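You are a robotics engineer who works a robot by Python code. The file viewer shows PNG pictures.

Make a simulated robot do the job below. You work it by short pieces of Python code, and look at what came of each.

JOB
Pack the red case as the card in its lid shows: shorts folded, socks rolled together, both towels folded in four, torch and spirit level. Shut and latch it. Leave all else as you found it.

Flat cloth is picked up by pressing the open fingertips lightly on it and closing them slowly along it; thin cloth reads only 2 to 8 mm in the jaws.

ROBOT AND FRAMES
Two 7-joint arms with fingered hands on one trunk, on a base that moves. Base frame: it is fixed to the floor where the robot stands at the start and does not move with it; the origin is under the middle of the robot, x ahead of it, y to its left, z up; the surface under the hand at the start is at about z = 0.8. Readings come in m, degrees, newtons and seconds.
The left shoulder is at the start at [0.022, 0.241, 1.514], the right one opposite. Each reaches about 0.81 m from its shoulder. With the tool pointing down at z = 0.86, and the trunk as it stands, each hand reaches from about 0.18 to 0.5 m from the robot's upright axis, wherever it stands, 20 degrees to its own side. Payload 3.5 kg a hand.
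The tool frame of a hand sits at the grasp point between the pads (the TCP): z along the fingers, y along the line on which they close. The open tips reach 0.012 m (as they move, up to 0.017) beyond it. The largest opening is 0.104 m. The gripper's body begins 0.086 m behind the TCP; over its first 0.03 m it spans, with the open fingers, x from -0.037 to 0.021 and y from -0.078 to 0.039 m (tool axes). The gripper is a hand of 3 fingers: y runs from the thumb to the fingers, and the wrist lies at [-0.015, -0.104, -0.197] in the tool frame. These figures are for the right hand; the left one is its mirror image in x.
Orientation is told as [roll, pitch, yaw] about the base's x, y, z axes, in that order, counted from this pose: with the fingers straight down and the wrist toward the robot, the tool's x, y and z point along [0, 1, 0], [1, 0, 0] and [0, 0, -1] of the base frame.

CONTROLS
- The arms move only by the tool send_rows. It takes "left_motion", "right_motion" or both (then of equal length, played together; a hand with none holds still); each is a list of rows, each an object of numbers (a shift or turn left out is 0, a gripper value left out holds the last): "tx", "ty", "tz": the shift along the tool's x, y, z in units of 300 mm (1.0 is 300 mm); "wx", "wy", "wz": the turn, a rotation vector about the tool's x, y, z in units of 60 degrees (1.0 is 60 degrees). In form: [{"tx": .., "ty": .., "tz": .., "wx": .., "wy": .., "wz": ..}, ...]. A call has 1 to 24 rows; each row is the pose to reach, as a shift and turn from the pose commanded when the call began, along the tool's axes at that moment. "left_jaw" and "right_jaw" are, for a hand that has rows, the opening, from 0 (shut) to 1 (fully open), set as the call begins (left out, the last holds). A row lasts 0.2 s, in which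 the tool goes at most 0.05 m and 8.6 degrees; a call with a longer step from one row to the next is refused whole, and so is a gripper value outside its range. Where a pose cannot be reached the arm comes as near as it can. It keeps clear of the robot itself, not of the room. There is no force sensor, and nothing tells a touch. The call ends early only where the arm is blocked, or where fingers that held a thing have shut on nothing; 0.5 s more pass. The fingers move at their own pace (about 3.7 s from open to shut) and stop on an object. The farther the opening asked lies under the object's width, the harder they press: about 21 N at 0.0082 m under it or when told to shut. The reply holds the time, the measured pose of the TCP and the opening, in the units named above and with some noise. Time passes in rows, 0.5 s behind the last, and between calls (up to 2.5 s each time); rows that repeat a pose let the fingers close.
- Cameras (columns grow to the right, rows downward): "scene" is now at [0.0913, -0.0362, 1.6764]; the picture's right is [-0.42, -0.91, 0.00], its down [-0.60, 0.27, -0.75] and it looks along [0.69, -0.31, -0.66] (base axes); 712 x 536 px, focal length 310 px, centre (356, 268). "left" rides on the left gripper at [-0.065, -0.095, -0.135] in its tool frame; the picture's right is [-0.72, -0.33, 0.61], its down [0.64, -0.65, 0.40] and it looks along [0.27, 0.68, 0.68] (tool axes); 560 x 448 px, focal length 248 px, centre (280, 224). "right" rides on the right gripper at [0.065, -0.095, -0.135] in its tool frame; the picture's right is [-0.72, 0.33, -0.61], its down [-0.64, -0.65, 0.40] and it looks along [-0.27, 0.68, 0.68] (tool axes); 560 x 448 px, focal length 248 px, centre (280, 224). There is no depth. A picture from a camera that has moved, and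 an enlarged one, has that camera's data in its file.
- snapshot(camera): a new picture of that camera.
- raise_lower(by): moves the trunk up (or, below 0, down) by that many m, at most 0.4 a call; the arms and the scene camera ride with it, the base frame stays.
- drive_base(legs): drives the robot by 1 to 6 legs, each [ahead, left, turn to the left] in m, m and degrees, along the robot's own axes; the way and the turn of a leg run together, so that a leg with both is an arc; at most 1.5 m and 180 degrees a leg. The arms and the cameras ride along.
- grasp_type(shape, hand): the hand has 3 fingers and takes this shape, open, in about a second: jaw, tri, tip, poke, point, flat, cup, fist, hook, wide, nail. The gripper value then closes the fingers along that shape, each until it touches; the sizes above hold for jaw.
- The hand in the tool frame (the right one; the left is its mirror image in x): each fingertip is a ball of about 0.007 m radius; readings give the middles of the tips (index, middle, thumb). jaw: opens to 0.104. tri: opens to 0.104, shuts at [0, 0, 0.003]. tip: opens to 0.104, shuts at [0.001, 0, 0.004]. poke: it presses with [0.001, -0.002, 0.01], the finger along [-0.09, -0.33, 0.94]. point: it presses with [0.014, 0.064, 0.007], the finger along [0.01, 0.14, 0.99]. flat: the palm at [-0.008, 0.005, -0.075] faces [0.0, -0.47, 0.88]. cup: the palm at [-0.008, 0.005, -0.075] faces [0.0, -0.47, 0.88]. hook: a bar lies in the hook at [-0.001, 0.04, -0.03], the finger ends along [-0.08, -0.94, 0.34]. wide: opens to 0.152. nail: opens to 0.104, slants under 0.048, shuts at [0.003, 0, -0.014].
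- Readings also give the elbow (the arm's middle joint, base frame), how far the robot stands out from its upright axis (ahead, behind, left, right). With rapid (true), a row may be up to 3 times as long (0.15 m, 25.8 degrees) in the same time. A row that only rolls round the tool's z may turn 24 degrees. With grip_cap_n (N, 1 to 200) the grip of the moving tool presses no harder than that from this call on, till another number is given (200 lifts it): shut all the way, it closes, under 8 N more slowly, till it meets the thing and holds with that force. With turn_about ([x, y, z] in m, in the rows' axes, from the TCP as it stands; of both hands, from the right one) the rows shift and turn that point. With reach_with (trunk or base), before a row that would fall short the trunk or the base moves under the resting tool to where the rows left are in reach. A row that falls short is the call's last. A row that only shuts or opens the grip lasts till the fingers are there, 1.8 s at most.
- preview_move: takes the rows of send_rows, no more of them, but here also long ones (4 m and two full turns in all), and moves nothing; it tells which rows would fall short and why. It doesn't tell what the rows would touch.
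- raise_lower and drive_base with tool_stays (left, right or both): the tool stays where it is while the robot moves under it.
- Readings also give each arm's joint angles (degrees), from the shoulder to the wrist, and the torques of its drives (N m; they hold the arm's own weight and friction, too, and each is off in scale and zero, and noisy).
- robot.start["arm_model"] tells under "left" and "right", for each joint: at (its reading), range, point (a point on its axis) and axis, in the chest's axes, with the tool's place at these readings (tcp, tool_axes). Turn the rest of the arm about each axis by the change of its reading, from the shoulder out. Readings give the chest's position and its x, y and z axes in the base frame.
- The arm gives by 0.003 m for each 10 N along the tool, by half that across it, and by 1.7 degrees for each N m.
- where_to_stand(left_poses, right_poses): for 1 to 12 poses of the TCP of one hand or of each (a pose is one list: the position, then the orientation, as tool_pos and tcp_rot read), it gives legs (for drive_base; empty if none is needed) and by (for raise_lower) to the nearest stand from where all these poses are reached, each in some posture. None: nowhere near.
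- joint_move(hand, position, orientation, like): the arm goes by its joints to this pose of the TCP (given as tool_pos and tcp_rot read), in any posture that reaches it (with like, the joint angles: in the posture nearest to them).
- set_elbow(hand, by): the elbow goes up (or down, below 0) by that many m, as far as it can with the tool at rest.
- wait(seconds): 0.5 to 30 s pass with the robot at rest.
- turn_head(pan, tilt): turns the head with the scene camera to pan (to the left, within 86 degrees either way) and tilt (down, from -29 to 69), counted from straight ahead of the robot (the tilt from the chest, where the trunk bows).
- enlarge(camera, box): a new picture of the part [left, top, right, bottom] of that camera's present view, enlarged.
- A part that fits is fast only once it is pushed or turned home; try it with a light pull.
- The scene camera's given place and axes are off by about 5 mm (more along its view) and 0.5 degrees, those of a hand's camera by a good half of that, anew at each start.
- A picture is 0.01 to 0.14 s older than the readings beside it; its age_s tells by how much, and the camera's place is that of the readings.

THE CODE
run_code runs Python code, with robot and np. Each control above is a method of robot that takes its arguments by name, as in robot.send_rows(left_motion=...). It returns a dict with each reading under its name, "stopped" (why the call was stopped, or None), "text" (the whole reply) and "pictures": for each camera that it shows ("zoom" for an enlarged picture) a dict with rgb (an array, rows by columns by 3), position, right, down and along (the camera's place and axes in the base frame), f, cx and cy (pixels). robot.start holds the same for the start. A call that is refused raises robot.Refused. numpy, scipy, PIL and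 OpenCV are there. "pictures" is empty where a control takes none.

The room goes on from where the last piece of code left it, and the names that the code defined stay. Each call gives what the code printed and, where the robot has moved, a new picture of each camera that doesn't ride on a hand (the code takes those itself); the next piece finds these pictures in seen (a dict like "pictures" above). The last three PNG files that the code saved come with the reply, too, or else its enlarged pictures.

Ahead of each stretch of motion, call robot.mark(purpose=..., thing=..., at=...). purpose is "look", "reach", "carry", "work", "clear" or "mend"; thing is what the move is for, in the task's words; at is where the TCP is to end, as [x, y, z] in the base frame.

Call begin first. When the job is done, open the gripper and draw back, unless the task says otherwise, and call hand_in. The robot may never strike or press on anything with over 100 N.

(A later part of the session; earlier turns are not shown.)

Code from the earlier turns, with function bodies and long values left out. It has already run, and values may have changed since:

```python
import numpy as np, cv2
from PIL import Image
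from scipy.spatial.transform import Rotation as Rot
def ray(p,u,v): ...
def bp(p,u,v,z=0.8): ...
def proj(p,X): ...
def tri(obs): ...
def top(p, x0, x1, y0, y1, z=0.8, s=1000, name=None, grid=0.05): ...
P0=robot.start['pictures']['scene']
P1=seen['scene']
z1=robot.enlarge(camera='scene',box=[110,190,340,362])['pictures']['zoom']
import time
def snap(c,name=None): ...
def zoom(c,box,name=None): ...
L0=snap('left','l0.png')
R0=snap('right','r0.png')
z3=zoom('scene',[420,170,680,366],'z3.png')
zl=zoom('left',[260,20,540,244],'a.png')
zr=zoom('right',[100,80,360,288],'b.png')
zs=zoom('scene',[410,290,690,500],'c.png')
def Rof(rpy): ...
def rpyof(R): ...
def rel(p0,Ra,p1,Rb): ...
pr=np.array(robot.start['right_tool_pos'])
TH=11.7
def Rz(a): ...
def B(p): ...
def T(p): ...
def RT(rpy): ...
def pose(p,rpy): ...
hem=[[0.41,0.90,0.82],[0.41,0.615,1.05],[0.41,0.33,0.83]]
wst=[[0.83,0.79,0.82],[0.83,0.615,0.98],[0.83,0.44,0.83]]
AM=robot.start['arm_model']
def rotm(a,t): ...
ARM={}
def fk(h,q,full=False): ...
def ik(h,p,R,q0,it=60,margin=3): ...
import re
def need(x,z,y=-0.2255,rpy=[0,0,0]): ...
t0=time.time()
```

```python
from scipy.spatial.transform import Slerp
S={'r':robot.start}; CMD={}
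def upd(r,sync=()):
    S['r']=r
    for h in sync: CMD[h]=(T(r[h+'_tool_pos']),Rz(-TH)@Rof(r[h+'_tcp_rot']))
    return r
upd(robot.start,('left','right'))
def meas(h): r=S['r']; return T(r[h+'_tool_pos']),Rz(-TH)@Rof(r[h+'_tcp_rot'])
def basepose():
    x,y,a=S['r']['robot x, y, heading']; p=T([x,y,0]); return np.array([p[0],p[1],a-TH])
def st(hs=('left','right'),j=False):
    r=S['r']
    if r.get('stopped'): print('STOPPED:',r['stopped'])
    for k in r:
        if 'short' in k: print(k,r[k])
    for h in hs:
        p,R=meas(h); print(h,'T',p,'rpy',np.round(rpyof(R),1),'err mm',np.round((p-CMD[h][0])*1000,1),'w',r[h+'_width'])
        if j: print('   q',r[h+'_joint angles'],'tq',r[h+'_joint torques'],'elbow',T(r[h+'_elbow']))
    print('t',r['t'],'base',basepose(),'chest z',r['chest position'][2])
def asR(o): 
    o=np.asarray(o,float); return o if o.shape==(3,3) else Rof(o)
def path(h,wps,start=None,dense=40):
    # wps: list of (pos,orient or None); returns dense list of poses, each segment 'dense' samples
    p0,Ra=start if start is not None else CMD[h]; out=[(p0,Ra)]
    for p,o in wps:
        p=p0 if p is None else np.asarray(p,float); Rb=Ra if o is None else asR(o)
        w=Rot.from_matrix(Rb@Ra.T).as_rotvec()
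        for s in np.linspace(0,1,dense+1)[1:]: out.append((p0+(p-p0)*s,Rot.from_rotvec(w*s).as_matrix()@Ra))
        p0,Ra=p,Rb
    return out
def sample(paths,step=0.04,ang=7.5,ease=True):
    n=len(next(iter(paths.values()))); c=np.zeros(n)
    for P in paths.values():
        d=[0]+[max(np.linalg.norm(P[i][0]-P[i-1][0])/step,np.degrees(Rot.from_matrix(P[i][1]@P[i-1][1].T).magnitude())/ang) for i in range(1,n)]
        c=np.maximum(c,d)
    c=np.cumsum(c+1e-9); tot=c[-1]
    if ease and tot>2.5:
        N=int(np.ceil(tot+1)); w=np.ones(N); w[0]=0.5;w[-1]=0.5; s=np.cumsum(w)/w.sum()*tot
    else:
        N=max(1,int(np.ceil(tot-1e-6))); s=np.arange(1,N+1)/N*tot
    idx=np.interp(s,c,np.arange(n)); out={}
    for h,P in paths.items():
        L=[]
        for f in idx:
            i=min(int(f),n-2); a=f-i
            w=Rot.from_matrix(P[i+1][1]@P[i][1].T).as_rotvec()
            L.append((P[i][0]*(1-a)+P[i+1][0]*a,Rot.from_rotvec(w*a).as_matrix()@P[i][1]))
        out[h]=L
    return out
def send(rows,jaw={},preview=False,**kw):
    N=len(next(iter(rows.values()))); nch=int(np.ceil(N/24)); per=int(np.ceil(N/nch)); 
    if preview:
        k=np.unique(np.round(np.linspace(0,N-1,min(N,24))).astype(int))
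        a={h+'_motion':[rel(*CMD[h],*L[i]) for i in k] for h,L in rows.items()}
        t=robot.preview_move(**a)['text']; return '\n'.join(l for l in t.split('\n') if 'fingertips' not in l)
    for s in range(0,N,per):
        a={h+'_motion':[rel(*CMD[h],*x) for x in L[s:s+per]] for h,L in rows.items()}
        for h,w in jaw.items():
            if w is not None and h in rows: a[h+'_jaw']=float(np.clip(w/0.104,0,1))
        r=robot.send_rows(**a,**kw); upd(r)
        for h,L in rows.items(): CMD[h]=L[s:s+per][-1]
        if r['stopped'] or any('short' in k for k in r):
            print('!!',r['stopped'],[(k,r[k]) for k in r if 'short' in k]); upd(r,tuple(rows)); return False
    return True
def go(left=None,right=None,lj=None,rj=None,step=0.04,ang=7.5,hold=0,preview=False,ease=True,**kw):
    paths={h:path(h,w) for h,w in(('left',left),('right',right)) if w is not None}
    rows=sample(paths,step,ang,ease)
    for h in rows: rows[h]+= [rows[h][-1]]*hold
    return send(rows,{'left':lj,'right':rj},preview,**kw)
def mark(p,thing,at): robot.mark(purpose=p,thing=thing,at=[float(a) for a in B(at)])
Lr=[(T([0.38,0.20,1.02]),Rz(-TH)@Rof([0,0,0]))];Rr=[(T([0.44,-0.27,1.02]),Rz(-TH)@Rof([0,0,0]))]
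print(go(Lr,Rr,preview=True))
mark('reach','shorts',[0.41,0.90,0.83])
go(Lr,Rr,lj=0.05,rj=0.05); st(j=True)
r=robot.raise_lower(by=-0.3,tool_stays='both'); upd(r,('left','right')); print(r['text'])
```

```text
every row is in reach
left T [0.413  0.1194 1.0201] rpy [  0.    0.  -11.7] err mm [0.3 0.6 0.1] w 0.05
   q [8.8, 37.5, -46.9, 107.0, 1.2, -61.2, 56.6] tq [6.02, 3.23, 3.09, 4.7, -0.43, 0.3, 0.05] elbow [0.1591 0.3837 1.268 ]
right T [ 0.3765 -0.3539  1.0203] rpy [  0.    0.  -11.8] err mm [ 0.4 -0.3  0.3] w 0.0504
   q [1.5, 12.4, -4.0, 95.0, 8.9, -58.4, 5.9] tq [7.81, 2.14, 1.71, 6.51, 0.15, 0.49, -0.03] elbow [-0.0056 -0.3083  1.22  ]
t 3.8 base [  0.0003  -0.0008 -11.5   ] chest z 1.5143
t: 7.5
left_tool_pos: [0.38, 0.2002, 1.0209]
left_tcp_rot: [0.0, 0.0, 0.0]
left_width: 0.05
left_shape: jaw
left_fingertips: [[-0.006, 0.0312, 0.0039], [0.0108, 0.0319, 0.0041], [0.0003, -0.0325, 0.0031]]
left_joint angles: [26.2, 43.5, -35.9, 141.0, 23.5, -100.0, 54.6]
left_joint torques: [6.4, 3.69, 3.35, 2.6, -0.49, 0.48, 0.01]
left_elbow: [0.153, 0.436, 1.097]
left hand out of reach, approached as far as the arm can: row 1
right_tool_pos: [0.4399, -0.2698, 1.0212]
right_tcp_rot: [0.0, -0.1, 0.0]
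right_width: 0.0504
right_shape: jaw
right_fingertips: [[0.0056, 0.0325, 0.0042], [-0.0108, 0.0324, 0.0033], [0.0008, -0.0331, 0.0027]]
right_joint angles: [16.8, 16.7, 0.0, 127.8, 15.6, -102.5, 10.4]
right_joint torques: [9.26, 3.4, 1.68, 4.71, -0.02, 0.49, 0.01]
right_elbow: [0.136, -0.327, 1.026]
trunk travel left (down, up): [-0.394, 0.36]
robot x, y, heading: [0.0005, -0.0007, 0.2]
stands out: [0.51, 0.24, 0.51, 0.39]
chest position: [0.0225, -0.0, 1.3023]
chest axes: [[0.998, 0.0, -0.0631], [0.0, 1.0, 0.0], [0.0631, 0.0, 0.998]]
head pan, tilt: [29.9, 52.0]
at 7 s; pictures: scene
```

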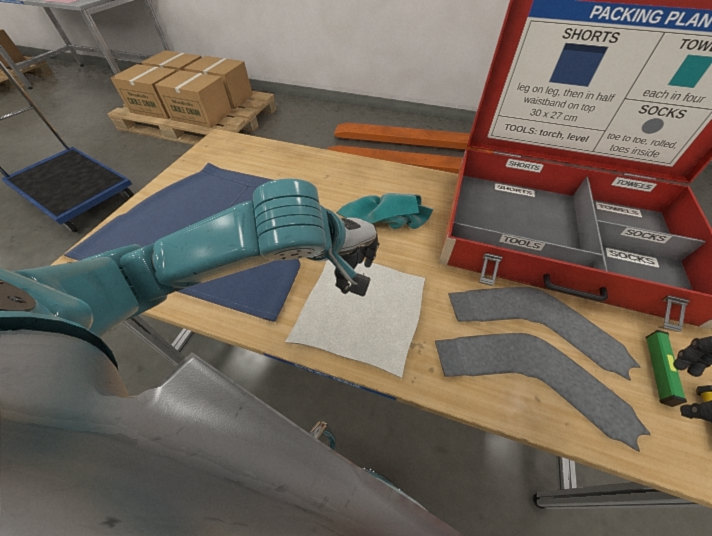

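```python
def endstand(legs,b=None):
    b=basepose().copy() if b is None else np.array(b,float)
    for a,l,t in legs:
        b[:2]+= (Rz(b[2])@np.array([a,l,0]))[:2]; b[2]+=t
    return b
for u in [0.85,0.9,0.93,0.96,1.0,1.05]:
    for hh,v in [('right',-0.2),('right',0.2),('left',0.3),('both',0.0)]:
        if hh=='both': a=robot.where_to_stand(left_poses=[pose([u,0.2,0.82],[0,0,0])],right_poses=[pose([u,-0.2,0.82],[0,0,0])])
        else: a=robot.where_to_stand(**{hh+'_poses':[pose([u,v,0.82],[0,0,0])]})
        print(u,hh,v,a['legs'],a['by'],None if a['legs'] is None else endstand(a['legs']))
```

```text
0.85 right -0.2 [[0.225, 0.075, 0.0], [0.0, 0.0, 15.0]] -0.1 [0.2358 0.0278 3.5   ]
0.85 right 0.2 [[0.15, 0.3, 0.0], [0.0, 0.0, 30.0]] -0.1 [ 0.2071  0.2633 18.5   ]
0.85 left 0.3 [[0.225, 0.075, 0.0]] -0.1 [  0.2358   0.0278 -11.5   ]
0.85 both 0.0 [[0.225, 0.075, 0.0], [0.0, 0.0, 15.0]] -0.1 [0.2358 0.0278 3.5   ]
0.9 right -0.2 [[0.225, 0.075, 0.0], [0.0, 0.0, 30.0]] -0.1 [ 0.2358  0.0278 18.5   ]
0.9 right 0.2 [[0.15, 0.075, 0.0], [0.0, 0.0, 60.0]] -0.2 [ 0.1623  0.0428 48.5   ]
0.9 left 0.3 [[0.15, 0.075, 0.0], [0.0, 0.0, -15.0]] -0.2 [  0.1623   0.0428 -26.5   ]
0.9 both 0.0 [[0.225, 0.075, 0.0], [0.0, 0.0, 15.0]] -0.1 [0.2358 0.0278 3.5   ]
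0.93 right -0.2 [[0.15, 0.0, 0.0], [0.0, 0.0, 60.0]] -0.2 [ 0.1473 -0.0307 48.5   ]
0.93 right 0.2 [[0.15, 0.225, 0.0], [0.0, 0.0, 60.0]] -0.1 [ 0.1922  0.1898 48.5   ]
0.93 left 0.3 [[0.15, 0.075, 0.0], [0.0, 0.0, -30.0]] -0.2 [  0.1623   0.0428 -41.5   ]
0.93 both 0.0 None None None
0.96 right -0.2 [[0.225, 0.0, 0.0], [0.0, 0.0, 60.0]] -0.1 [ 0.2208 -0.0456 48.5   ]
0.96 right 0.2 [[0.15, 0.3, 0.0], [0.0, 0.0, 60.0]] -0.1 [ 0.2071  0.2633 48.5   ]
0.96 left 0.3 [[0.15, 0.075, 0.0], [0.0, 0.0, -30.0]] -0.2 [  0.1623   0.0428 -41.5   ]
0.96 both 0.0 None None None
1.0 right -0.2 [[0.225, 0.0, 0.0], [0.0, 0.0, 60.0]] -0.1 [ 0.2208 -0.0456 48.5   ]
1.0 right 0.2 [[0.15, 0.15, 0.0], [0.0, 0.0, 90.0]] -0.2 [ 0.1772  0.1163 78.5   ]
1.0 left 0.3 [[0.15, 0.3, 0.0], [0.0, 0.0, -60.0]] -0.1 [  0.2071   0.2633 -71.5   ]
1.0 both 0.0 None None None
1.05 right -0.2 [[0.225, 0.0, 0.0], [0.0, 0.0, 60.0]] -0.1 [ 0.2208 -0.0456 48.5   ]
1.05 right 0.2 [[1.2, 0.75, 0.0]] -0.1 [  1.3258   0.4949 -11.5   ]
1.05 left 0.3 [[0.15, 0.3, 0.0], [0.0, 0.0, -60.0]] -0.1 [  0.2071   0.2633 -71.5   ]
1.05 both 0.0 None None None
at 7 s; pictures: scene
```

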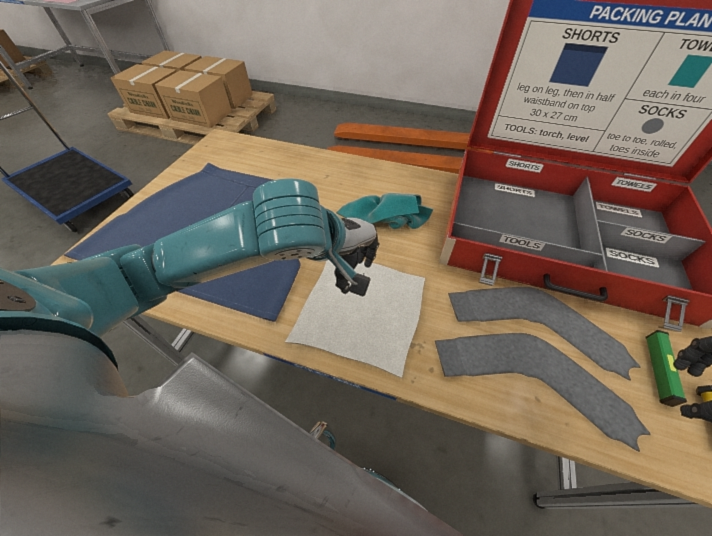

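```python
def wts(l=None,r=None):
    k={}
    if l: k['left_poses']=[pose(*x) for x in l]
    if r: k['right_poses']=[pose(*x) for x in r]
    a=robot.where_to_stand(**k)
    return None if a['legs'] is None else (endstand(a['legs']),a['by'])
hem=[[0.41,0.90,0.82],[0.41,0.615,1.0],[0.41,0.33,0.83]]
wst=[[0.84,0.79,0.82],[0.84,0.615,0.95],[0.84,0.44,0.83]]
for yl,yr in [(-90,-90),(-180,0),(-135,-45),(-90,-45),(-90,0)]:
    print('end stand',yl,yr,wts([(p,[0,0,yl]) for p in wst],[(p,[0,0,yr]) for p in hem]))
for i in range(3):
  for yh,yw in [(0,0),(-45,0),(-45,30),(-90,45),(0,45)]:
    print(i,yh,yw,'A',wts([(hem[i],[0,0,yh])],[(wst[i],[0,0,yw])]),'B',wts([(wst[i],[0,0,-yw])],[(hem[i],[0,0,-yh])]))
```

```text
end stand -90 -90 None
end stand -180 0 None
end stand -135 -45 None
end stand -90 -45 None
end stand -90 0 None
0 0 0 A (array([ 0.12  ,  0.5872, 48.5   ]), -0.2) B (array([   0.2084,    0.6457, -101.5   ]), -0.1)
0 -45 0 A (array([ 0.12  ,  0.5872, 48.5   ]), -0.2) B (array([   0.2084,    0.6457, -101.5   ]), -0.1)
0 -45 30 A (array([ 0.1935,  0.5722, 48.5   ]), -0.1) B (array([   0.2084,    0.6457, -101.5   ]), -0.1)
0 -90 45 A (array([ 0.1935,  0.5722, 48.5   ]), -0.1) B (array([0.2084, 0.6457, 3.5   ]), -0.1)
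0 0 45 A (array([ 0.1935,  0.5722, 48.5   ]), -0.1) B (array([  0.2396,   1.1751, -71.5   ]), -0.1)
1 0 0 A (array([ 0.1636,  0.4252, 48.5   ]), -0.2) B (array([  0.105 ,   0.5137, -11.5   ]), -0.2)
1 -45 0 A (array([ 0.1636,  0.4252, 48.5   ]), -0.1) B (array([  0.12  ,   0.5872, -41.5   ]), -0.2)
1 -45 30 A (array([ 0.1636,  0.4252, 48.5   ]), -0.1) B (array([  0.12  ,   0.5872, -41.5   ]), -0.2)
1 -90 45 A (array([ 0.1636,  0.4252, 48.5   ]), -0.1) B (array([  0.12  ,   0.5872, -26.5   ]), -0.2)
1 0 45 A (array([ 0.1922,  0.1898, 78.5   ]), -0.1) B (array([  0.1349,   0.6607, -41.5   ]), -0.2)
2 0 0 A (array([ 0.1772,  0.1163, 78.5   ]), -0.1) B (array([  0.0751,   0.3667, -41.5   ]), -0.1)
2 -45 0 A (array([ 0.1772,  0.1163, 78.5   ]), -0.1) B (array([  0.1486,   0.3517, -41.5   ]), 0.0)
2 -45 30 A (array([ 0.1922,  0.1898, 48.5   ]), -0.1) B (array([  0.0901,   0.4402, -41.5   ]), -0.2)
2 -90 45 A (array([ 0.2071,  0.2633, 48.5   ]), -0.1) B (array([  0.1636,   0.4252, -41.5   ]), -0.1)
2 0 45 A (array([ 0.1772,  0.1163, 78.5   ]), -0.1) B (array([  0.1935,   0.5722, -41.5   ]), -0.1)
at 7 s; pictures: scene
```

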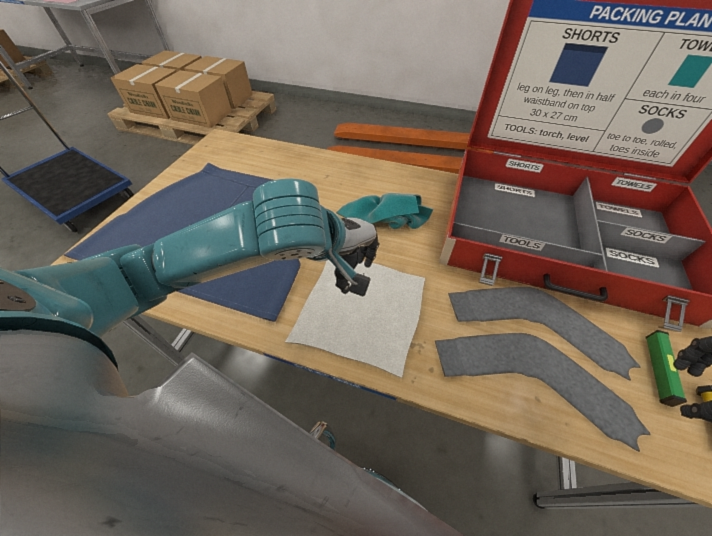

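```python
def chest_model(by):
    dx=np.interp(-by,[0,0.1,0.212,0.3,0.4,0.5,0.6],[0.002,0.006,0.0225,0.042,0.072,0.11,0.16]); pt=np.interp(-by,[0,0.1,0.212,0.3,0.4,0.5,0.6],[0.3,1,3.6,6.8,11.5,18,26])
    return np.array([dx,0,1.514+by]),Rot.from_euler('y',pt,degrees=True).as_matrix()
def tochest(stand,by,p,R):
    c,Rc=chest_model(by); Rb=Rz(stand[2])
    return Rc.T@(Rb.T@(np.asarray(p)-np.array([stand[0],stand[1],0]))-c),Rc.T@Rb.T@R
SEED={'left':[[20,30,-30,100,10,-70,40],[50,20,-10,50,10,-50,10],[30,50,-60,120,30,-80,60],[10,10,10,100,0,-70,-20]],'right':[[20,30,30,100,-10,-70,-40],[50,20,10,50,-10,-50,-10],[30,50,60,120,-30,-80,-60],[10,10,-10,100,0,-70,20]]}
def clear(h,q):
    p,R,pts,axs=fk(h,q,True)
    P=[pts[3]*a+pts[5]*(1-a) for a in (0,0.5,1)]+[pts[5]*0.5+p*0.5,p]
    d=[]
    for x in P:
        e=np.maximum(np.abs(x-np.array([0.0,0,-0.15]))-np.array([0.12,0.15,0.42]),0); d.append(np.linalg.norm(e)-0.05)
    return min(d)
def solve(h,stand,by,p,R,seed=None):
    pc,Rc=tochest(stand,by,p,asR(R)); best=None
    w=pc+Rc@np.array([0.015 if h=='left' else -0.015,-0.104,-0.197]); dist=np.linalg.norm(w-ARM[h]['pt'][1])
    if dist>0.578 or dist<0.235: return None,dist
    for s in ([seed] if seed is not None else [])+SEED[h]:
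        q,e=ik(h,pc,Rc,s,it=40)
        if e<1e-3 and clear(h,q)>0: return q,dist
    return None,dist
def wd(h,stand,by,p,R):
    pc,Rc=tochest(stand,by,p,asR(R)); w=pc+Rc@np.array([0.015 if h=='left' else -0.015,-0.104,-0.197]); return np.linalg.norm(w-ARM[h]['pt'][1])
hem=[[0.41,0.90,0.82],[0.41,0.78,0.98],[0.41,0.615,1.02],[0.41,0.45,0.96],[0.41,0.33,0.83]]
wst=[[0.84,0.79,0.82],[0.84,0.72,0.92],[0.84,0.615,0.95],[0.84,0.51,0.91],[0.84,0.44,0.83]]
for psi in (20,35,50,65):
  for v0 in (0.2,0.3,0.4,0.5,0.6):
    stand=(0.2,v0,psi); out=''
    for i in range(5):
        okL=[y for y in (-120,-90,-60,-30,0,30) if solve('left',stand,-0.3,hem[i],[0,0,y])[0] is not None]
        okR=[y for y in (-30,0,30,60,90) if solve('right',stand,-0.3,wst[i],[0,0,y])[0] is not None]
        f=lambda o:'--' if not o else '%d..%d'%(o[0],o[-1])
        out+=' | %9s %7s'%(f(okL),f(okR))
    print(psi,v0,out)
```

```text
20 0.2  |   -30..30      -- |  -120..30      -- | -120..-30      -- | -120..-90      -- | -120..-60      --
20 0.3  |  -120..30      -- |   -120..0      -- | -120..-60      -- | -120..-90   0..60 | -120..-60   0..60
20 0.4  |  -120..30      -- | -120..-30      -- | -120..-90   0..60 | -120..-90 -30..90 | -120..-90 -30..90
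20 0.5  |  -120..30      -- | -120..-90   0..60 | -120..-90 -30..90 |        -- -30..90 |        -- -30..90
20 0.6  | -120..-30  30..30 | -120..-90 -30..90 | -120..-90 -30..90 |        -- -30..90 |        -- -30..90
35 0.2  |     0..30      -- |  -120..30      -- |   -120..0      -- | -120..-60  30..60 | -120..-30   0..60
35 0.3  |   -60..30      -- |  -120..30      -- | -120..-30  30..60 | -120..-60 -30..90 | -120..-60 -30..90
35 0.4  |  -120..30      -- |   -120..0  30..60 | -120..-60 -30..90 | -120..-60 -30..90 |        -- -30..90
35 0.5  |  -120..30  30..60 | -120..-60 -30..90 | -120..-60 -30..90 |        -- -30..90 |        -- -30..90
35 0.6  |  -120..30 -30..90 | -120..-60 -30..90 |        -- -30..90 |        -- -30..90 |        -- -30..90
50 0.2  |    30..30      -- |   -60..30      -- |  -120..30  30..60 |  -120..30 -30..90 | -120..-30 -30..90
50 0.3  |   -30..30      -- |  -120..30  30..30 |  -120..30 -30..90 | -120..-30 -30..90 |        -- -30..90
50 0.4  |   -60..30      -- |  -120..30 -30..90 |   -120..0 -30..90 |        -- -30..90 |        -- -30..90
50 0.5  |  -120..30 -30..90 |  -120..30 -30..90 | -120..-30 -30..90 |        -- -30..90 |        -- -30..90
50 0.6  |  -120..30 -30..90 |   -120..0 -30..90 |        -- -30..90 |        -- -30..90 |        -- -30..90
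65 0.2  |        --      -- |     0..30      -- |  -120..30   0..90 |  -120..30 -30..90 | -120..-30 -30..90
65 0.3  |    30..30      -- |   -60..30   0..90 |  -120..30 -30..90 | -120..-30 -30..90 |        -- -30..90
65 0.4  |   -30..30   0..90 |  -120..30 -30..90 |   -120..0 -30..90 |        -- -30..90 |        -- -30..90
65 0.5  |   -90..30 -30..90 |  -120..30 -30..90 | -120..-30 -30..90 |        -- -30..90 |        -- -30..90
65 0.6  |  -120..30 -30..90 |   -120..0 -30..90 |        -- -30..90 |        -- -30..90 |        -- -30..90
at 7 s; pictures: none, as the robot has not moved
```

```python
def hires(c,k=2,name=None):
    W,H=(712,536) if c=='scene' else (560,448)
    tiles=[]; t0=time.time()
    xs=np.round(np.linspace(0,W,k+1)).astype(int); ys=np.round(np.linspace(0,H,k+1)).astype(int)
    big=np.zeros((H*k,W*k,3),np.uint8); f0=310.4 if c=='scene' else 247.9
    for i in range(k):
        for j in range(k):
            z=zoom(c,[xs[j],ys[i],xs[j+1],ys[i+1]])
            s=z['f']/(f0*k); x0,x1,y0,y1=xs[j]*k,xs[j+1]*k,ys[i]*k,ys[i+1]*k
            U,V=np.meshgrid(np.arange(x0,x1)+0.5,np.arange(y0,y1)+0.5)
            big[y0:y1,x0:x1]=cv2.remap(z['rgb'],((U-W*k/2)*s+z['cx']-0.5).astype(np.float32),((V-H*k/2)*s+z['cy']-0.5).astype(np.float32),cv2.INTER_LINEAR,borderMode=cv2.BORDER_REPLICATE)
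    p=dict(z); p.update(rgb=big,f=f0*k,cx=W*k/2,cy=H*k/2,cam=c,r=S['r'])
    if name: Image.fromarray(big).save(name)
    return p
t0=time.time()
P2=hires('scene',2,'a.png');L1=hires('left',2,'b.png');R1=hires('right',2,'c.png'); print(time.time()-t0)
```

```text
8.440354347229004
at 7 s; pictures: a.png, b.png, c.png
```

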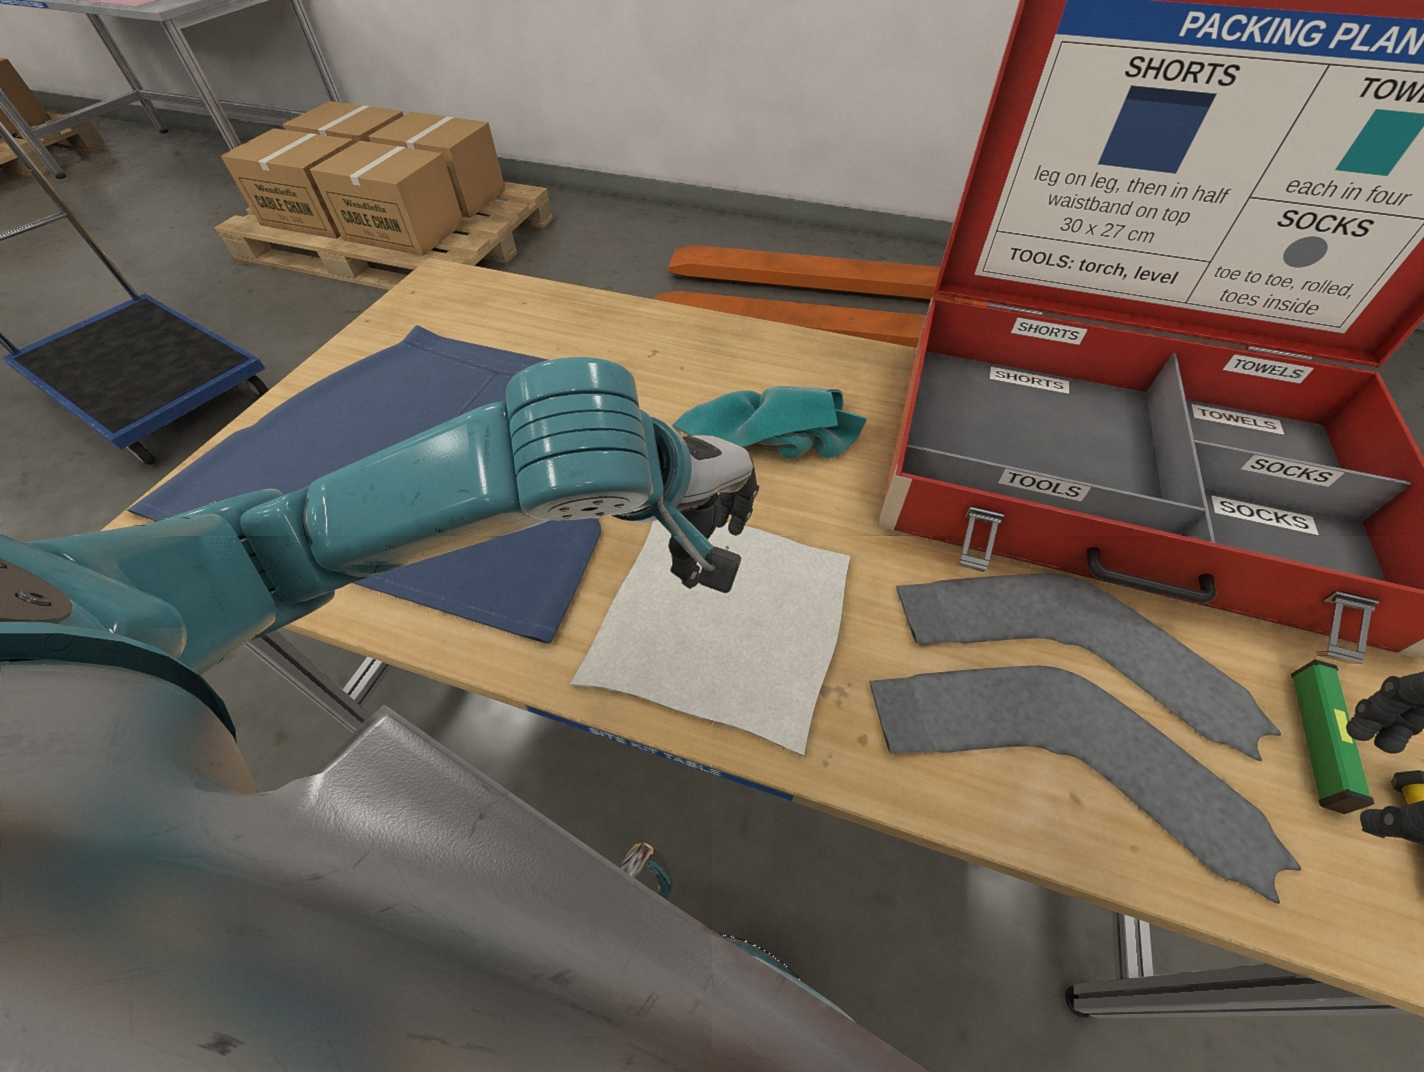

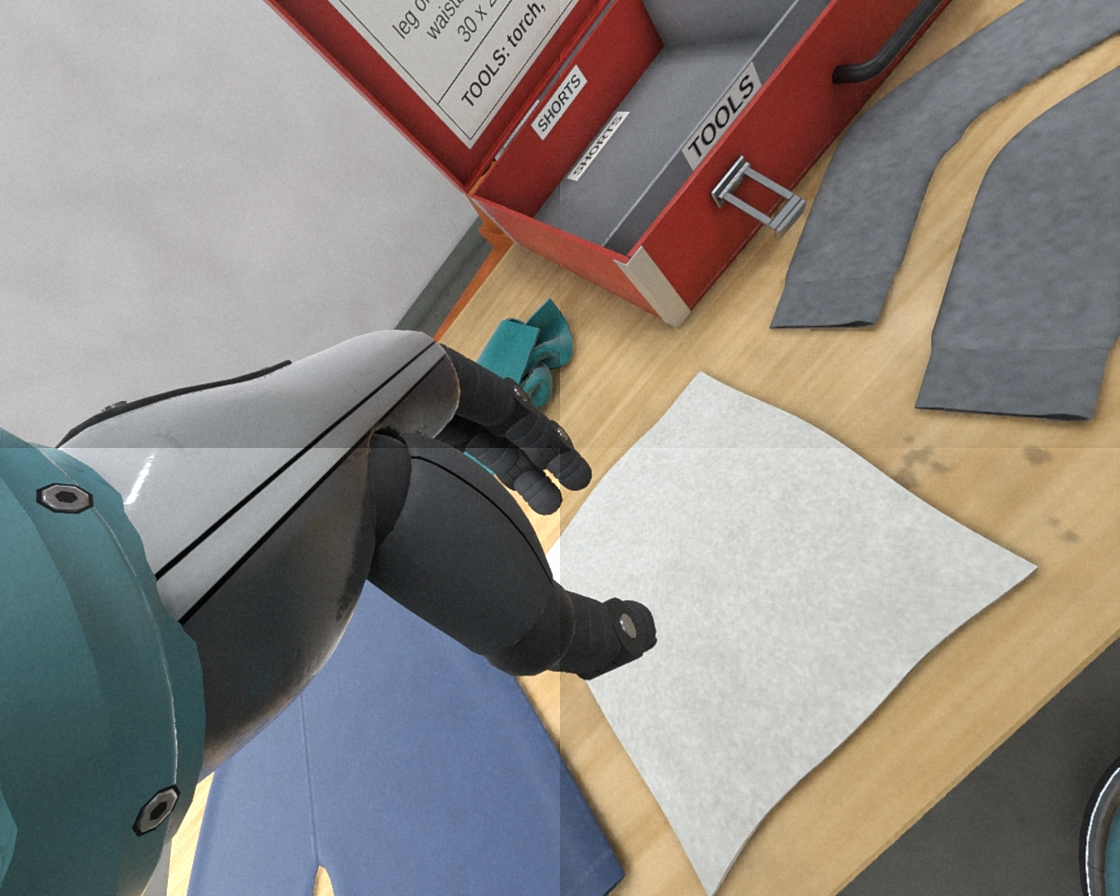

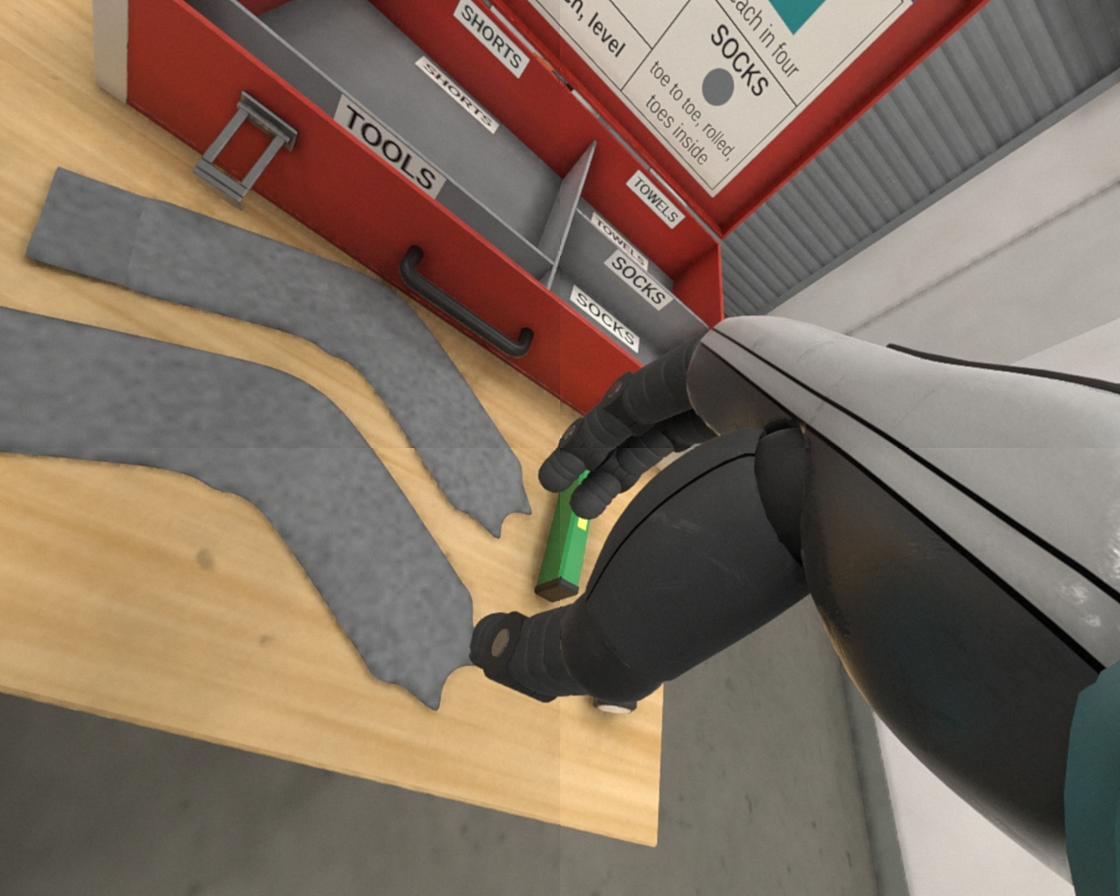

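```python
from scipy.optimize import least_squares
CAL={c:np.zeros(6) for c in('scene','left','right')}
def cal(p,x=None,c=None):
    c=c or p['cam']; x=CAL[c] if x is None else x
    Rc=np.stack([p['right'],p['down'],p['along']],1); U,_,Vt=np.linalg.svd(Rc); Rc=U@Vt
    pos=np.array(p['position'])+Rc@x[:3]; Rc=Rc@Rot.from_rotvec(x[3:]).as_matrix()
    M=Rz(-TH); q=dict(p); q.update(position=M@pos,right=M@Rc[:,0],down=M@Rc[:,1],along=M@Rc[:,2]); return q   # table frame
for p,c in[(P0,'scene'),(P1,'scene'),(z1,'scene'),(z3,'scene'),(zs,'scene'),(zl,'left'),(zr,'right'),(L0,'left'),(R0,'right')]: p['cam']=c
def patch(q,c,z,half,s=1000):
    g=top(q,c[0]-half,c[0]+half,c[1]-half,c[1]+half,z,s,grid=0); return g
def inview(q,X,m=10):
    uv=proj(q,X); H,W=q['rgb'].shape[:2]; return ((X-q['position'])@q['along'])>0 and m<uv[0]<W-m and m<uv[1]<H-m
def feat(im):
    g=cv2.GaussianBlur(im.astype(np.float32),(0,0),1.0); return g-g.mean((0,1))
def match(qa,qb,c,z,half=0.02,srch=0.018):
    a=feat(patch(qa,c,z,half)); b=feat(patch(qb,c,z,half+srch))
    m=cv2.matchTemplate(b,a,cv2.TM_CCOEFF_NORMED); _,mx,_,(j,i)=cv2.minMaxLoc(m)
    if i in(0,m.shape[0]-1) or j in(0,m.shape[1]-1): return 0,None
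    di=0.5*(m[i-1,j]-m[i+1,j])/(m[i-1,j]-2*m[i,j]+m[i+1,j]); dj=0.5*(m[i,j-1]-m[i,j+1])/(m[i,j-1]-2*m[i,j]+m[i,j+1])
    n=(m.shape[0]-1)/2
    return mx,np.array([c[0]-(i+di-n)/1000,c[1]-(j+dj-n)/1000,z])
seedsP2=[(1280,734),(1259,760),(1301,868),(1277,903),(897,586),(916,644),(870,681),(889,753),(850,555),(805,755),(570,684),(1076,797),(862,740),(836,692),(553,643),(130,510),(416,325),(654,353),(1050,574),(1070,643),(1035,747),(1195,858),(828,757),(1122,869)]
VIEWS=[P2,L1,R1,P0,P1,z1,zs,zl,zr,L0,R0]
def collect(views,ref,seeds,z,thr=0.85,**k):
    tr=[]; qa=cal(ref)
    for uv in seeds:
        c=bp(qa,*uv,z); t=[(ref,np.array(uv,float))]
        for v in views:
            if v is ref: continue
            qb=cal(v)
            if not inview(qb,c): continue
            mx,X=match(qa,qb,c,z,**k)
            if mx>thr: t.append((v,proj(qb,X)))
        if len(t)>1: tr.append(t)
    return tr
TR=collect(VIEWS,P2,seedsP2,0.809); print([len(t) for t in TR])
# fingertip observations: (picture, uv, point in table frame)
def tips(h,r):
    p=T(r[h+'_tool_pos']);R=Rz(-TH)@Rof(r[h+'_tcp_rot']); return p+np.array(r[h+'_fingertips'])@R.T
def ba(TR,FIX=[],zprior=None,verbose=True):
    cams=('scene','left','right'); X0=np.array([bp(cal(t[0][0]),*t[0][1],0.809) for t in TR])
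    views={id(v):v for t in TR for v,_ in t}; views.update({id(v):v for v,_,_ in FIX})
    def res(x):
        C={c:x[6*i:6*i+6] for i,c in enumerate(cams)}; zt=x[18]; X=x[19:].reshape(-1,3)
        Q={k:cal(v,C[v['cam']]) for k,v in views.items()}; r=[]
        for t,Xi in zip(TR,X):
            for v,uv in t: q=Q[id(v)]; r+=list((proj(q,Xi)-uv)/q['f']*np.linalg.norm(Xi-q['position'])/0.001)
            r.append((Xi[2]-zt)/0.002)
        for v,uv,Xi in FIX: q=Q[id(v)]; r+=list((proj(q,Xi)-uv)/q['f']*np.linalg.norm(Xi-q['position'])/0.001)
        for c in cams:
            k=1 if c=='scene' else 0.6
            r+=list(C[c][:3]/(k*np.array([0.004,0.004,0.007])))+list(C[c][3:]/(k*0.008))
        if zprior: r.append((zt-zprior[0])/zprior[1])
        return np.array(r)
    x0=np.r_[np.concatenate([CAL[c] for c in cams]),0.809,X0.ravel()]
    s=least_squares(res,x0,loss='soft_l1',x_scale=0.001,max_nfev=25)
    for i,c in enumerate(cams): CAL[c]=s.x[6*i:6*i+6]; print(c,CAL[c][:3]*1000,np.degrees(CAL[c][3:]))
    cov=np.linalg.inv(s.jac.T@s.jac); print('z',s.x[18],'+-',np.sqrt(cov[18,18]),'rms',np.sqrt(np.mean(s.fun**2)))
    return s.x[19:].reshape(-1,3)
X=ba(TR); print(X)
def draw(p,pts,name,box=None,k=1):
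    q=cal(p); im=p['rgb'].copy(); im=cv2.resize(im,None,fx=k,fy=k,interpolation=cv2.INTER_CUBIC)
    for X in pts:
        uv=proj(q,X)*k; rr=0.007*q['f']*k/((X-q['position'])@q['along']); cv2.circle(im,(int(uv[0]*16),int(uv[1]*16)),int(rr*16),(255,255,0),1,cv2.LINE_AA,4)
    if box: im=im[box[1]*k:box[3]*k,box[0]*k:box[2]*k]
    Image.fromarray(np.ascontiguousarray(im)).save(name)
draw(P2,tips('right',P2['r']),'a.png',[1280,660,1424,870],4);draw(L1,tips('left',L1['r']),'b.png',[480,400,700,700],3);draw(R1,tips('right',R1['r']),'c.png',[440,400,660,700],3)
```

```text
[9, 9, 8, 9, 6, 7, 6, 4, 4, 4, 3, 6, 5, 5, 4, 2, 3, 3, 9, 9, 8, 8, 2]
scene [ 2.777   2.8029 10.2343] [ 0.0113 -0.5536 -0.4389]
left [-2.3876 -0.7817 -3.9604] [-0.2292 -0.421  -0.2816]
right [0.6491 0.4243 9.2811] [ 0.0789 -0.0034 -0.2668]
z 0.8015683155416058 +- 0.0030122833455167083 rms 2.2114387683635233
[[ 0.5307 -0.4657  0.8014]
 [ 0.4937 -0.4401  0.8016]
 [ 0.3954 -0.4569  0.8027]
 [ 0.3577 -0.4314  0.8017]
 [ 0.5872 -0.0624  0.8013]
 [ 0.5155 -0.094   0.801 ]
 [ 0.4525 -0.053   0.8001]
 [ 0.3793 -0.0852  0.8009]
 [ 0.6135  0.0019  0.8027]
 [ 0.3489 -0.0038  0.8021]
 [ 0.3416  0.2581  0.8028]
 [ 0.3951 -0.2645  0.8014]
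 [ 0.3844 -0.056   0.7999]
 [ 0.4263 -0.0198  0.8024]
 [ 0.3813  0.3013  0.7999]
 [ 0.3757  0.9373  0.8015]
 [ 0.8629  0.8265  0.8027]
 [ 0.9286  0.3992  0.8013]
 [ 0.6639 -0.2383  0.8033]
 [ 0.5723 -0.2609  0.8018]
 [ 0.4439 -0.233   0.7815]
 [ 0.3739 -0.3672  0.8025]
 [ 0.3551 -0.0264  0.8016]]
at 7 s; pictures: a.png, b.png, c.png
```

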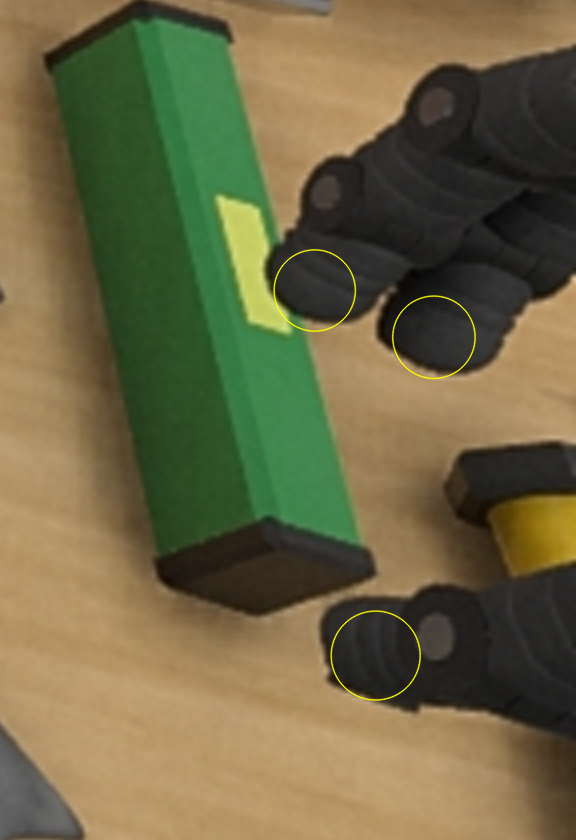

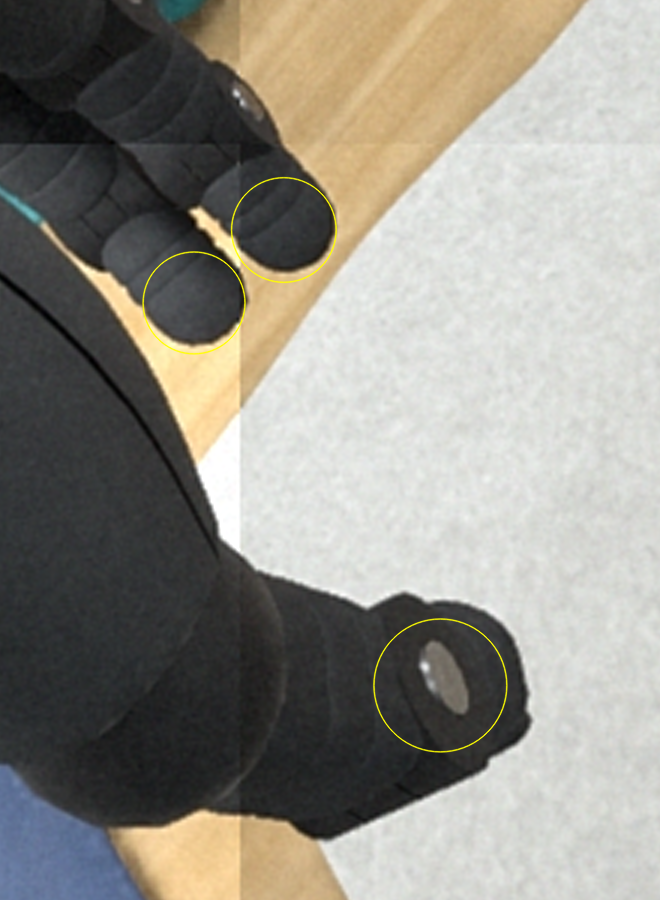

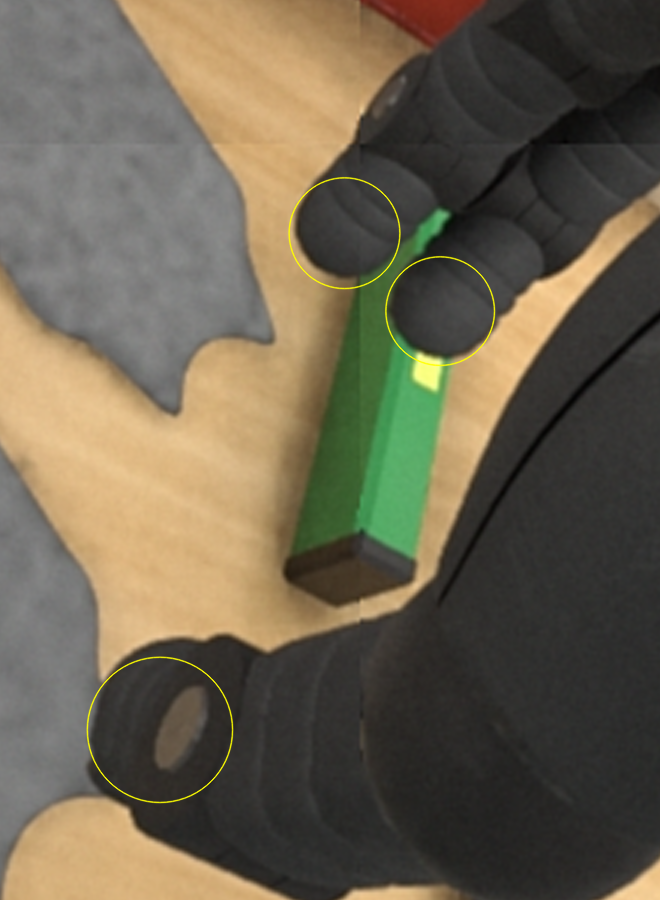

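```python
def prune(TR,X,thr=0.003):
    out=[]
    for t,Xi in zip(TR,X):
        k=[(v,uv) for v,uv in t if np.linalg.norm(proj(cal(v),Xi)-uv)/v['f']*np.linalg.norm(Xi-cal(v)['position'])<thr]
        if len(k)>1 and abs(Xi[2]-np.median(X[:,2]))<0.006: out.append(k)
    return out
TR=prune(TR,X); print([len(t) for t in TR])
tl=tips('left',L1['r']);trr=tips('right',R1['r'])
FIX=[(L1,np.array([574.3,473.7]),tl[0]),(L1,np.array([545,498.3]),tl[1]),(R1,np.array([555.7,475.3]),trr[0]),(R1,np.array([587.3,501.7]),trr[1]),(P2,np.array([1357.8,730.7]),trr[0]),(P2,np.array([1389,743]),trr[1])]
X=ba(TR,FIX); print(X[:,2])
ZT=0.800
top(cal(P1),0.28,1.15,-0.7,1.0,z=0.803,s=750,name='a.png',grid=0.1)
for nm,u,v in [('hemL',32,319),('hemLi',260,393),('hemRi',319,412),('hemR',579,497),('wL',382,51),('wR',655,120),('crotch',391,259),('wbL',364,73),('wbR',645,141)]:
    print(nm,bp(cal(z1),u,v,0.804))
for nm,u,v in [('FL',104,310),('BL',238,170)]: print(nm,bp(cal(P1),u,v,0.8))
print('FR',bp(cal(R1),657,845,0.8),bp(cal(R1),0,690,0.8),bp(cal(L1),808,893,0.8))
```

```text
[9, 9, 8, 9, 6, 7, 6, 4, 4, 4, 3, 6, 5, 5, 4, 2, 2, 3, 7, 9, 8, 2]
scene [ 2.6071  3.5266 10.6758] [ 0.0174 -0.5094 -0.4147]
left [-2.5691 -0.121  -3.6113] [-0.1886 -0.3261 -0.2882]
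right [0.1025 1.2014 9.9459] [ 0.073   0.0397 -0.2517]
z 0.8009405330673632 +- 0.001298588340912873 rms 0.6119237841272309
[0.8009 0.8011 0.8021 0.801  0.8003 0.8003 0.7993 0.8005 0.8019 0.8013
 0.8021 0.801  0.7992 0.8016 0.7992 0.8008 0.8009 0.8007 0.8023 0.801
 0.8017 0.8009]
hemL [0.3719 0.9328 0.804 ]
hemLi [0.375  0.6491 0.804 ]
hemRi [0.3759 0.5807 0.804 ]
hemR [0.3785 0.3001 0.804 ]
wL [0.8603 0.8184 0.804 ]
wR [0.8571 0.4248 0.804 ]
crotch [0.563  0.6171 0.804 ]
wbL [0.8154 0.8168 0.804 ]
wbR [0.8198 0.4223 0.804 ]
FL [0.3041 0.9353 0.8   ]
BL [1.0878 0.9406 0.8   ]
FR [ 0.3162 -0.6522  0.8   ] [ 0.3113 -0.2255  0.8   ] [0.3154 0.207  0.8   ]
at 7 s; pictures: a.png
```

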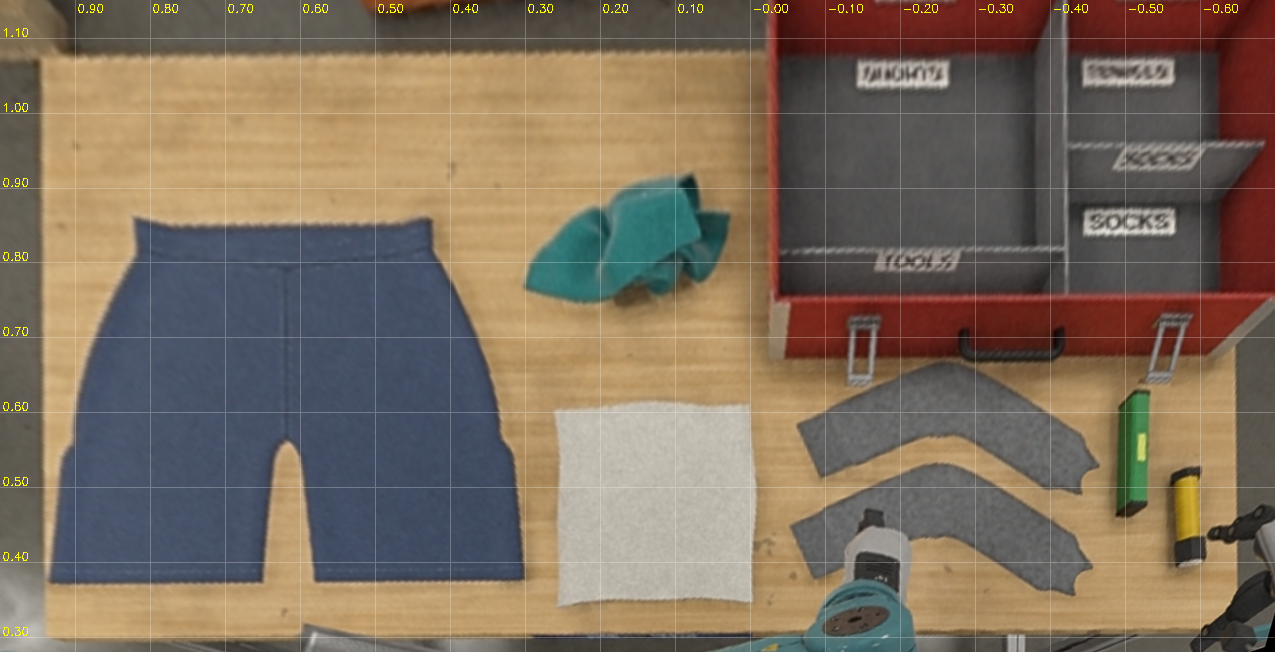

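```python
def twist(goal):
    b=basepose(); d=(Rz(-b[2])@np.array([goal[0]-b[0],goal[1]-b[1],0]))[:2]; a=np.radians(goal[2]-b[2])
    if abs(a)>1e-4:
        V=np.array([[np.sin(a),-(1-np.cos(a))],[1-np.cos(a),np.sin(a)]])/a; d=np.linalg.solve(V,d)
    return np.array([d[0],d[1],np.degrees(a)])
def drive(goal,frac=1.0,**kw):
    r=robot.drive_base(legs=[[float(a) for a in twist(goal)*frac]],**kw); upd(r,('left','right')); st(); return r
def trunk(by,**kw):
    r=robot.raise_lower(by=float(by),**kw); upd(r,('left','right')); st(); print([ (k,r[k]) for k in r if 'reach' in k]); return r
def head(pan,tilt): 
    r=robot.turn_head(pan=float(pan),tilt=float(tilt)); upd(r)
G=(0.19,0.54,50)
for h,p in(('left',[0.417,0.91,0.812]),('right',[0.815,0.802,0.812]),('left',[0.417,0.8,0.98]),('right',[0.815,0.73,0.93])): print(h,solve(h,G,-0.3,p,[0,0,0]))
print(twist(G))
mark('reach','shorts',[0.417,0.91,0.83])
drive(G,0.4)
b=basepose()
if b[0]<0.165: drive(G)
```

```text
left (array([ 31.8824,  28.6201, -49.1373, 109.5877,  35.8463, -65.7094,
         3.9296]), np.float64(0.3822274954077344))
right (array([ 41.2475, -13.2978,  20.2163,  71.6132, -44.0645, -70.6784,
        37.1395]), np.float64(0.504708922264133))
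left (array([  41.7376,   10.3318,  -47.6959,  134.2959,   32.519 , -106.7708,
         22.9025]), np.float64(0.2794146759178486))
right (array([ 40.9283, -11.7444,  20.0488,  99.8243, -39.5134, -92.0843,
        18.0613]), np.float64(0.41834515376739667))
[ 0.3751  0.4703 61.5   ]
left T [0.4767 0.4665 1.0198] rpy [ 0.   0.  12.4] err mm [0. 0. 0.] w 0.05
right T [0.6364 0.0205 1.0204] rpy [-0.1  0.  12.4] err mm [0. 0. 0.] w 0.0504
t 9.6 base [ 0.1459  0.1896 12.2   ] chest z 1.3023
left T [0.2778 0.9541 1.0198] rpy [ 0.   0.  50.1] err mm [0. 0. 0.] w 0.05
right T [0.677  0.6989 1.0204] rpy [ 0.   0.  50.1] err mm [0. 0. 0.] w 0.0504
t 12.2 base [ 0.1883  0.5347 50.    ] chest z 1.3023
at 12 s; pictures: scene
```

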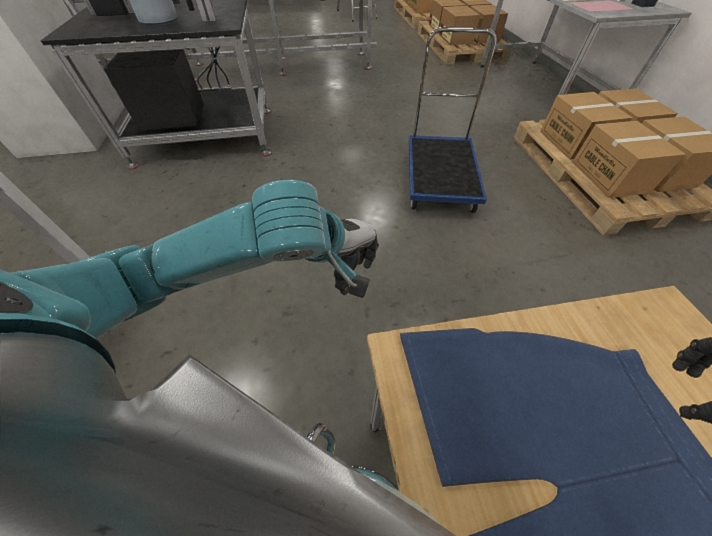

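```python
head(-15,58)
P3=hires('scene',2)
top(cal(P3),0.28,0.95,0.2,1.0,z=0.802,s=1200,name='a.png',grid=0.05)
print(go([([0.417,0.91,0.86],[0,0,0]),([0.417,0.91,0.81],None),([0.417,0.8,0.97],None)],[([0.815,0.802,0.86],[0,0,0]),([0.815,0.802,0.81],None),([0.815,0.73,0.92],None)],preview=True))
for h,p in(('left',[0.417,0.91,0.812]),('right',[0.815,0.802,0.812]),('left',[0.417,0.8,0.98]),('right',[0.815,0.73,0.93])): print(h,solve(h,basepose(),-0.212,p,[0,0,0]))
```

```text
every row is in reach
left (array([ 30.1768,  25.638 , -56.2667,  89.3434,  37.4584, -48.2819,
        -2.3037]), np.float64(0.45367842040100365))
right (array([ 45.4839,  -7.5259,  22.6298,  38.8092, -51.2339, -52.6613,
        55.3722]), np.float64(0.5668726839609458))
left (array([ 30.694 ,  17.5268, -52.1899, 124.6027,  26.7323, -87.2255,
        16.5014]), np.float64(0.32164506311282))
right (array([ 34.8752, -12.3011,  23.8889,  85.1985, -39.6544, -75.8394,
        25.85  ]), np.float64(0.4666983817809468))
at 14 s; pictures: scene, a.png
```

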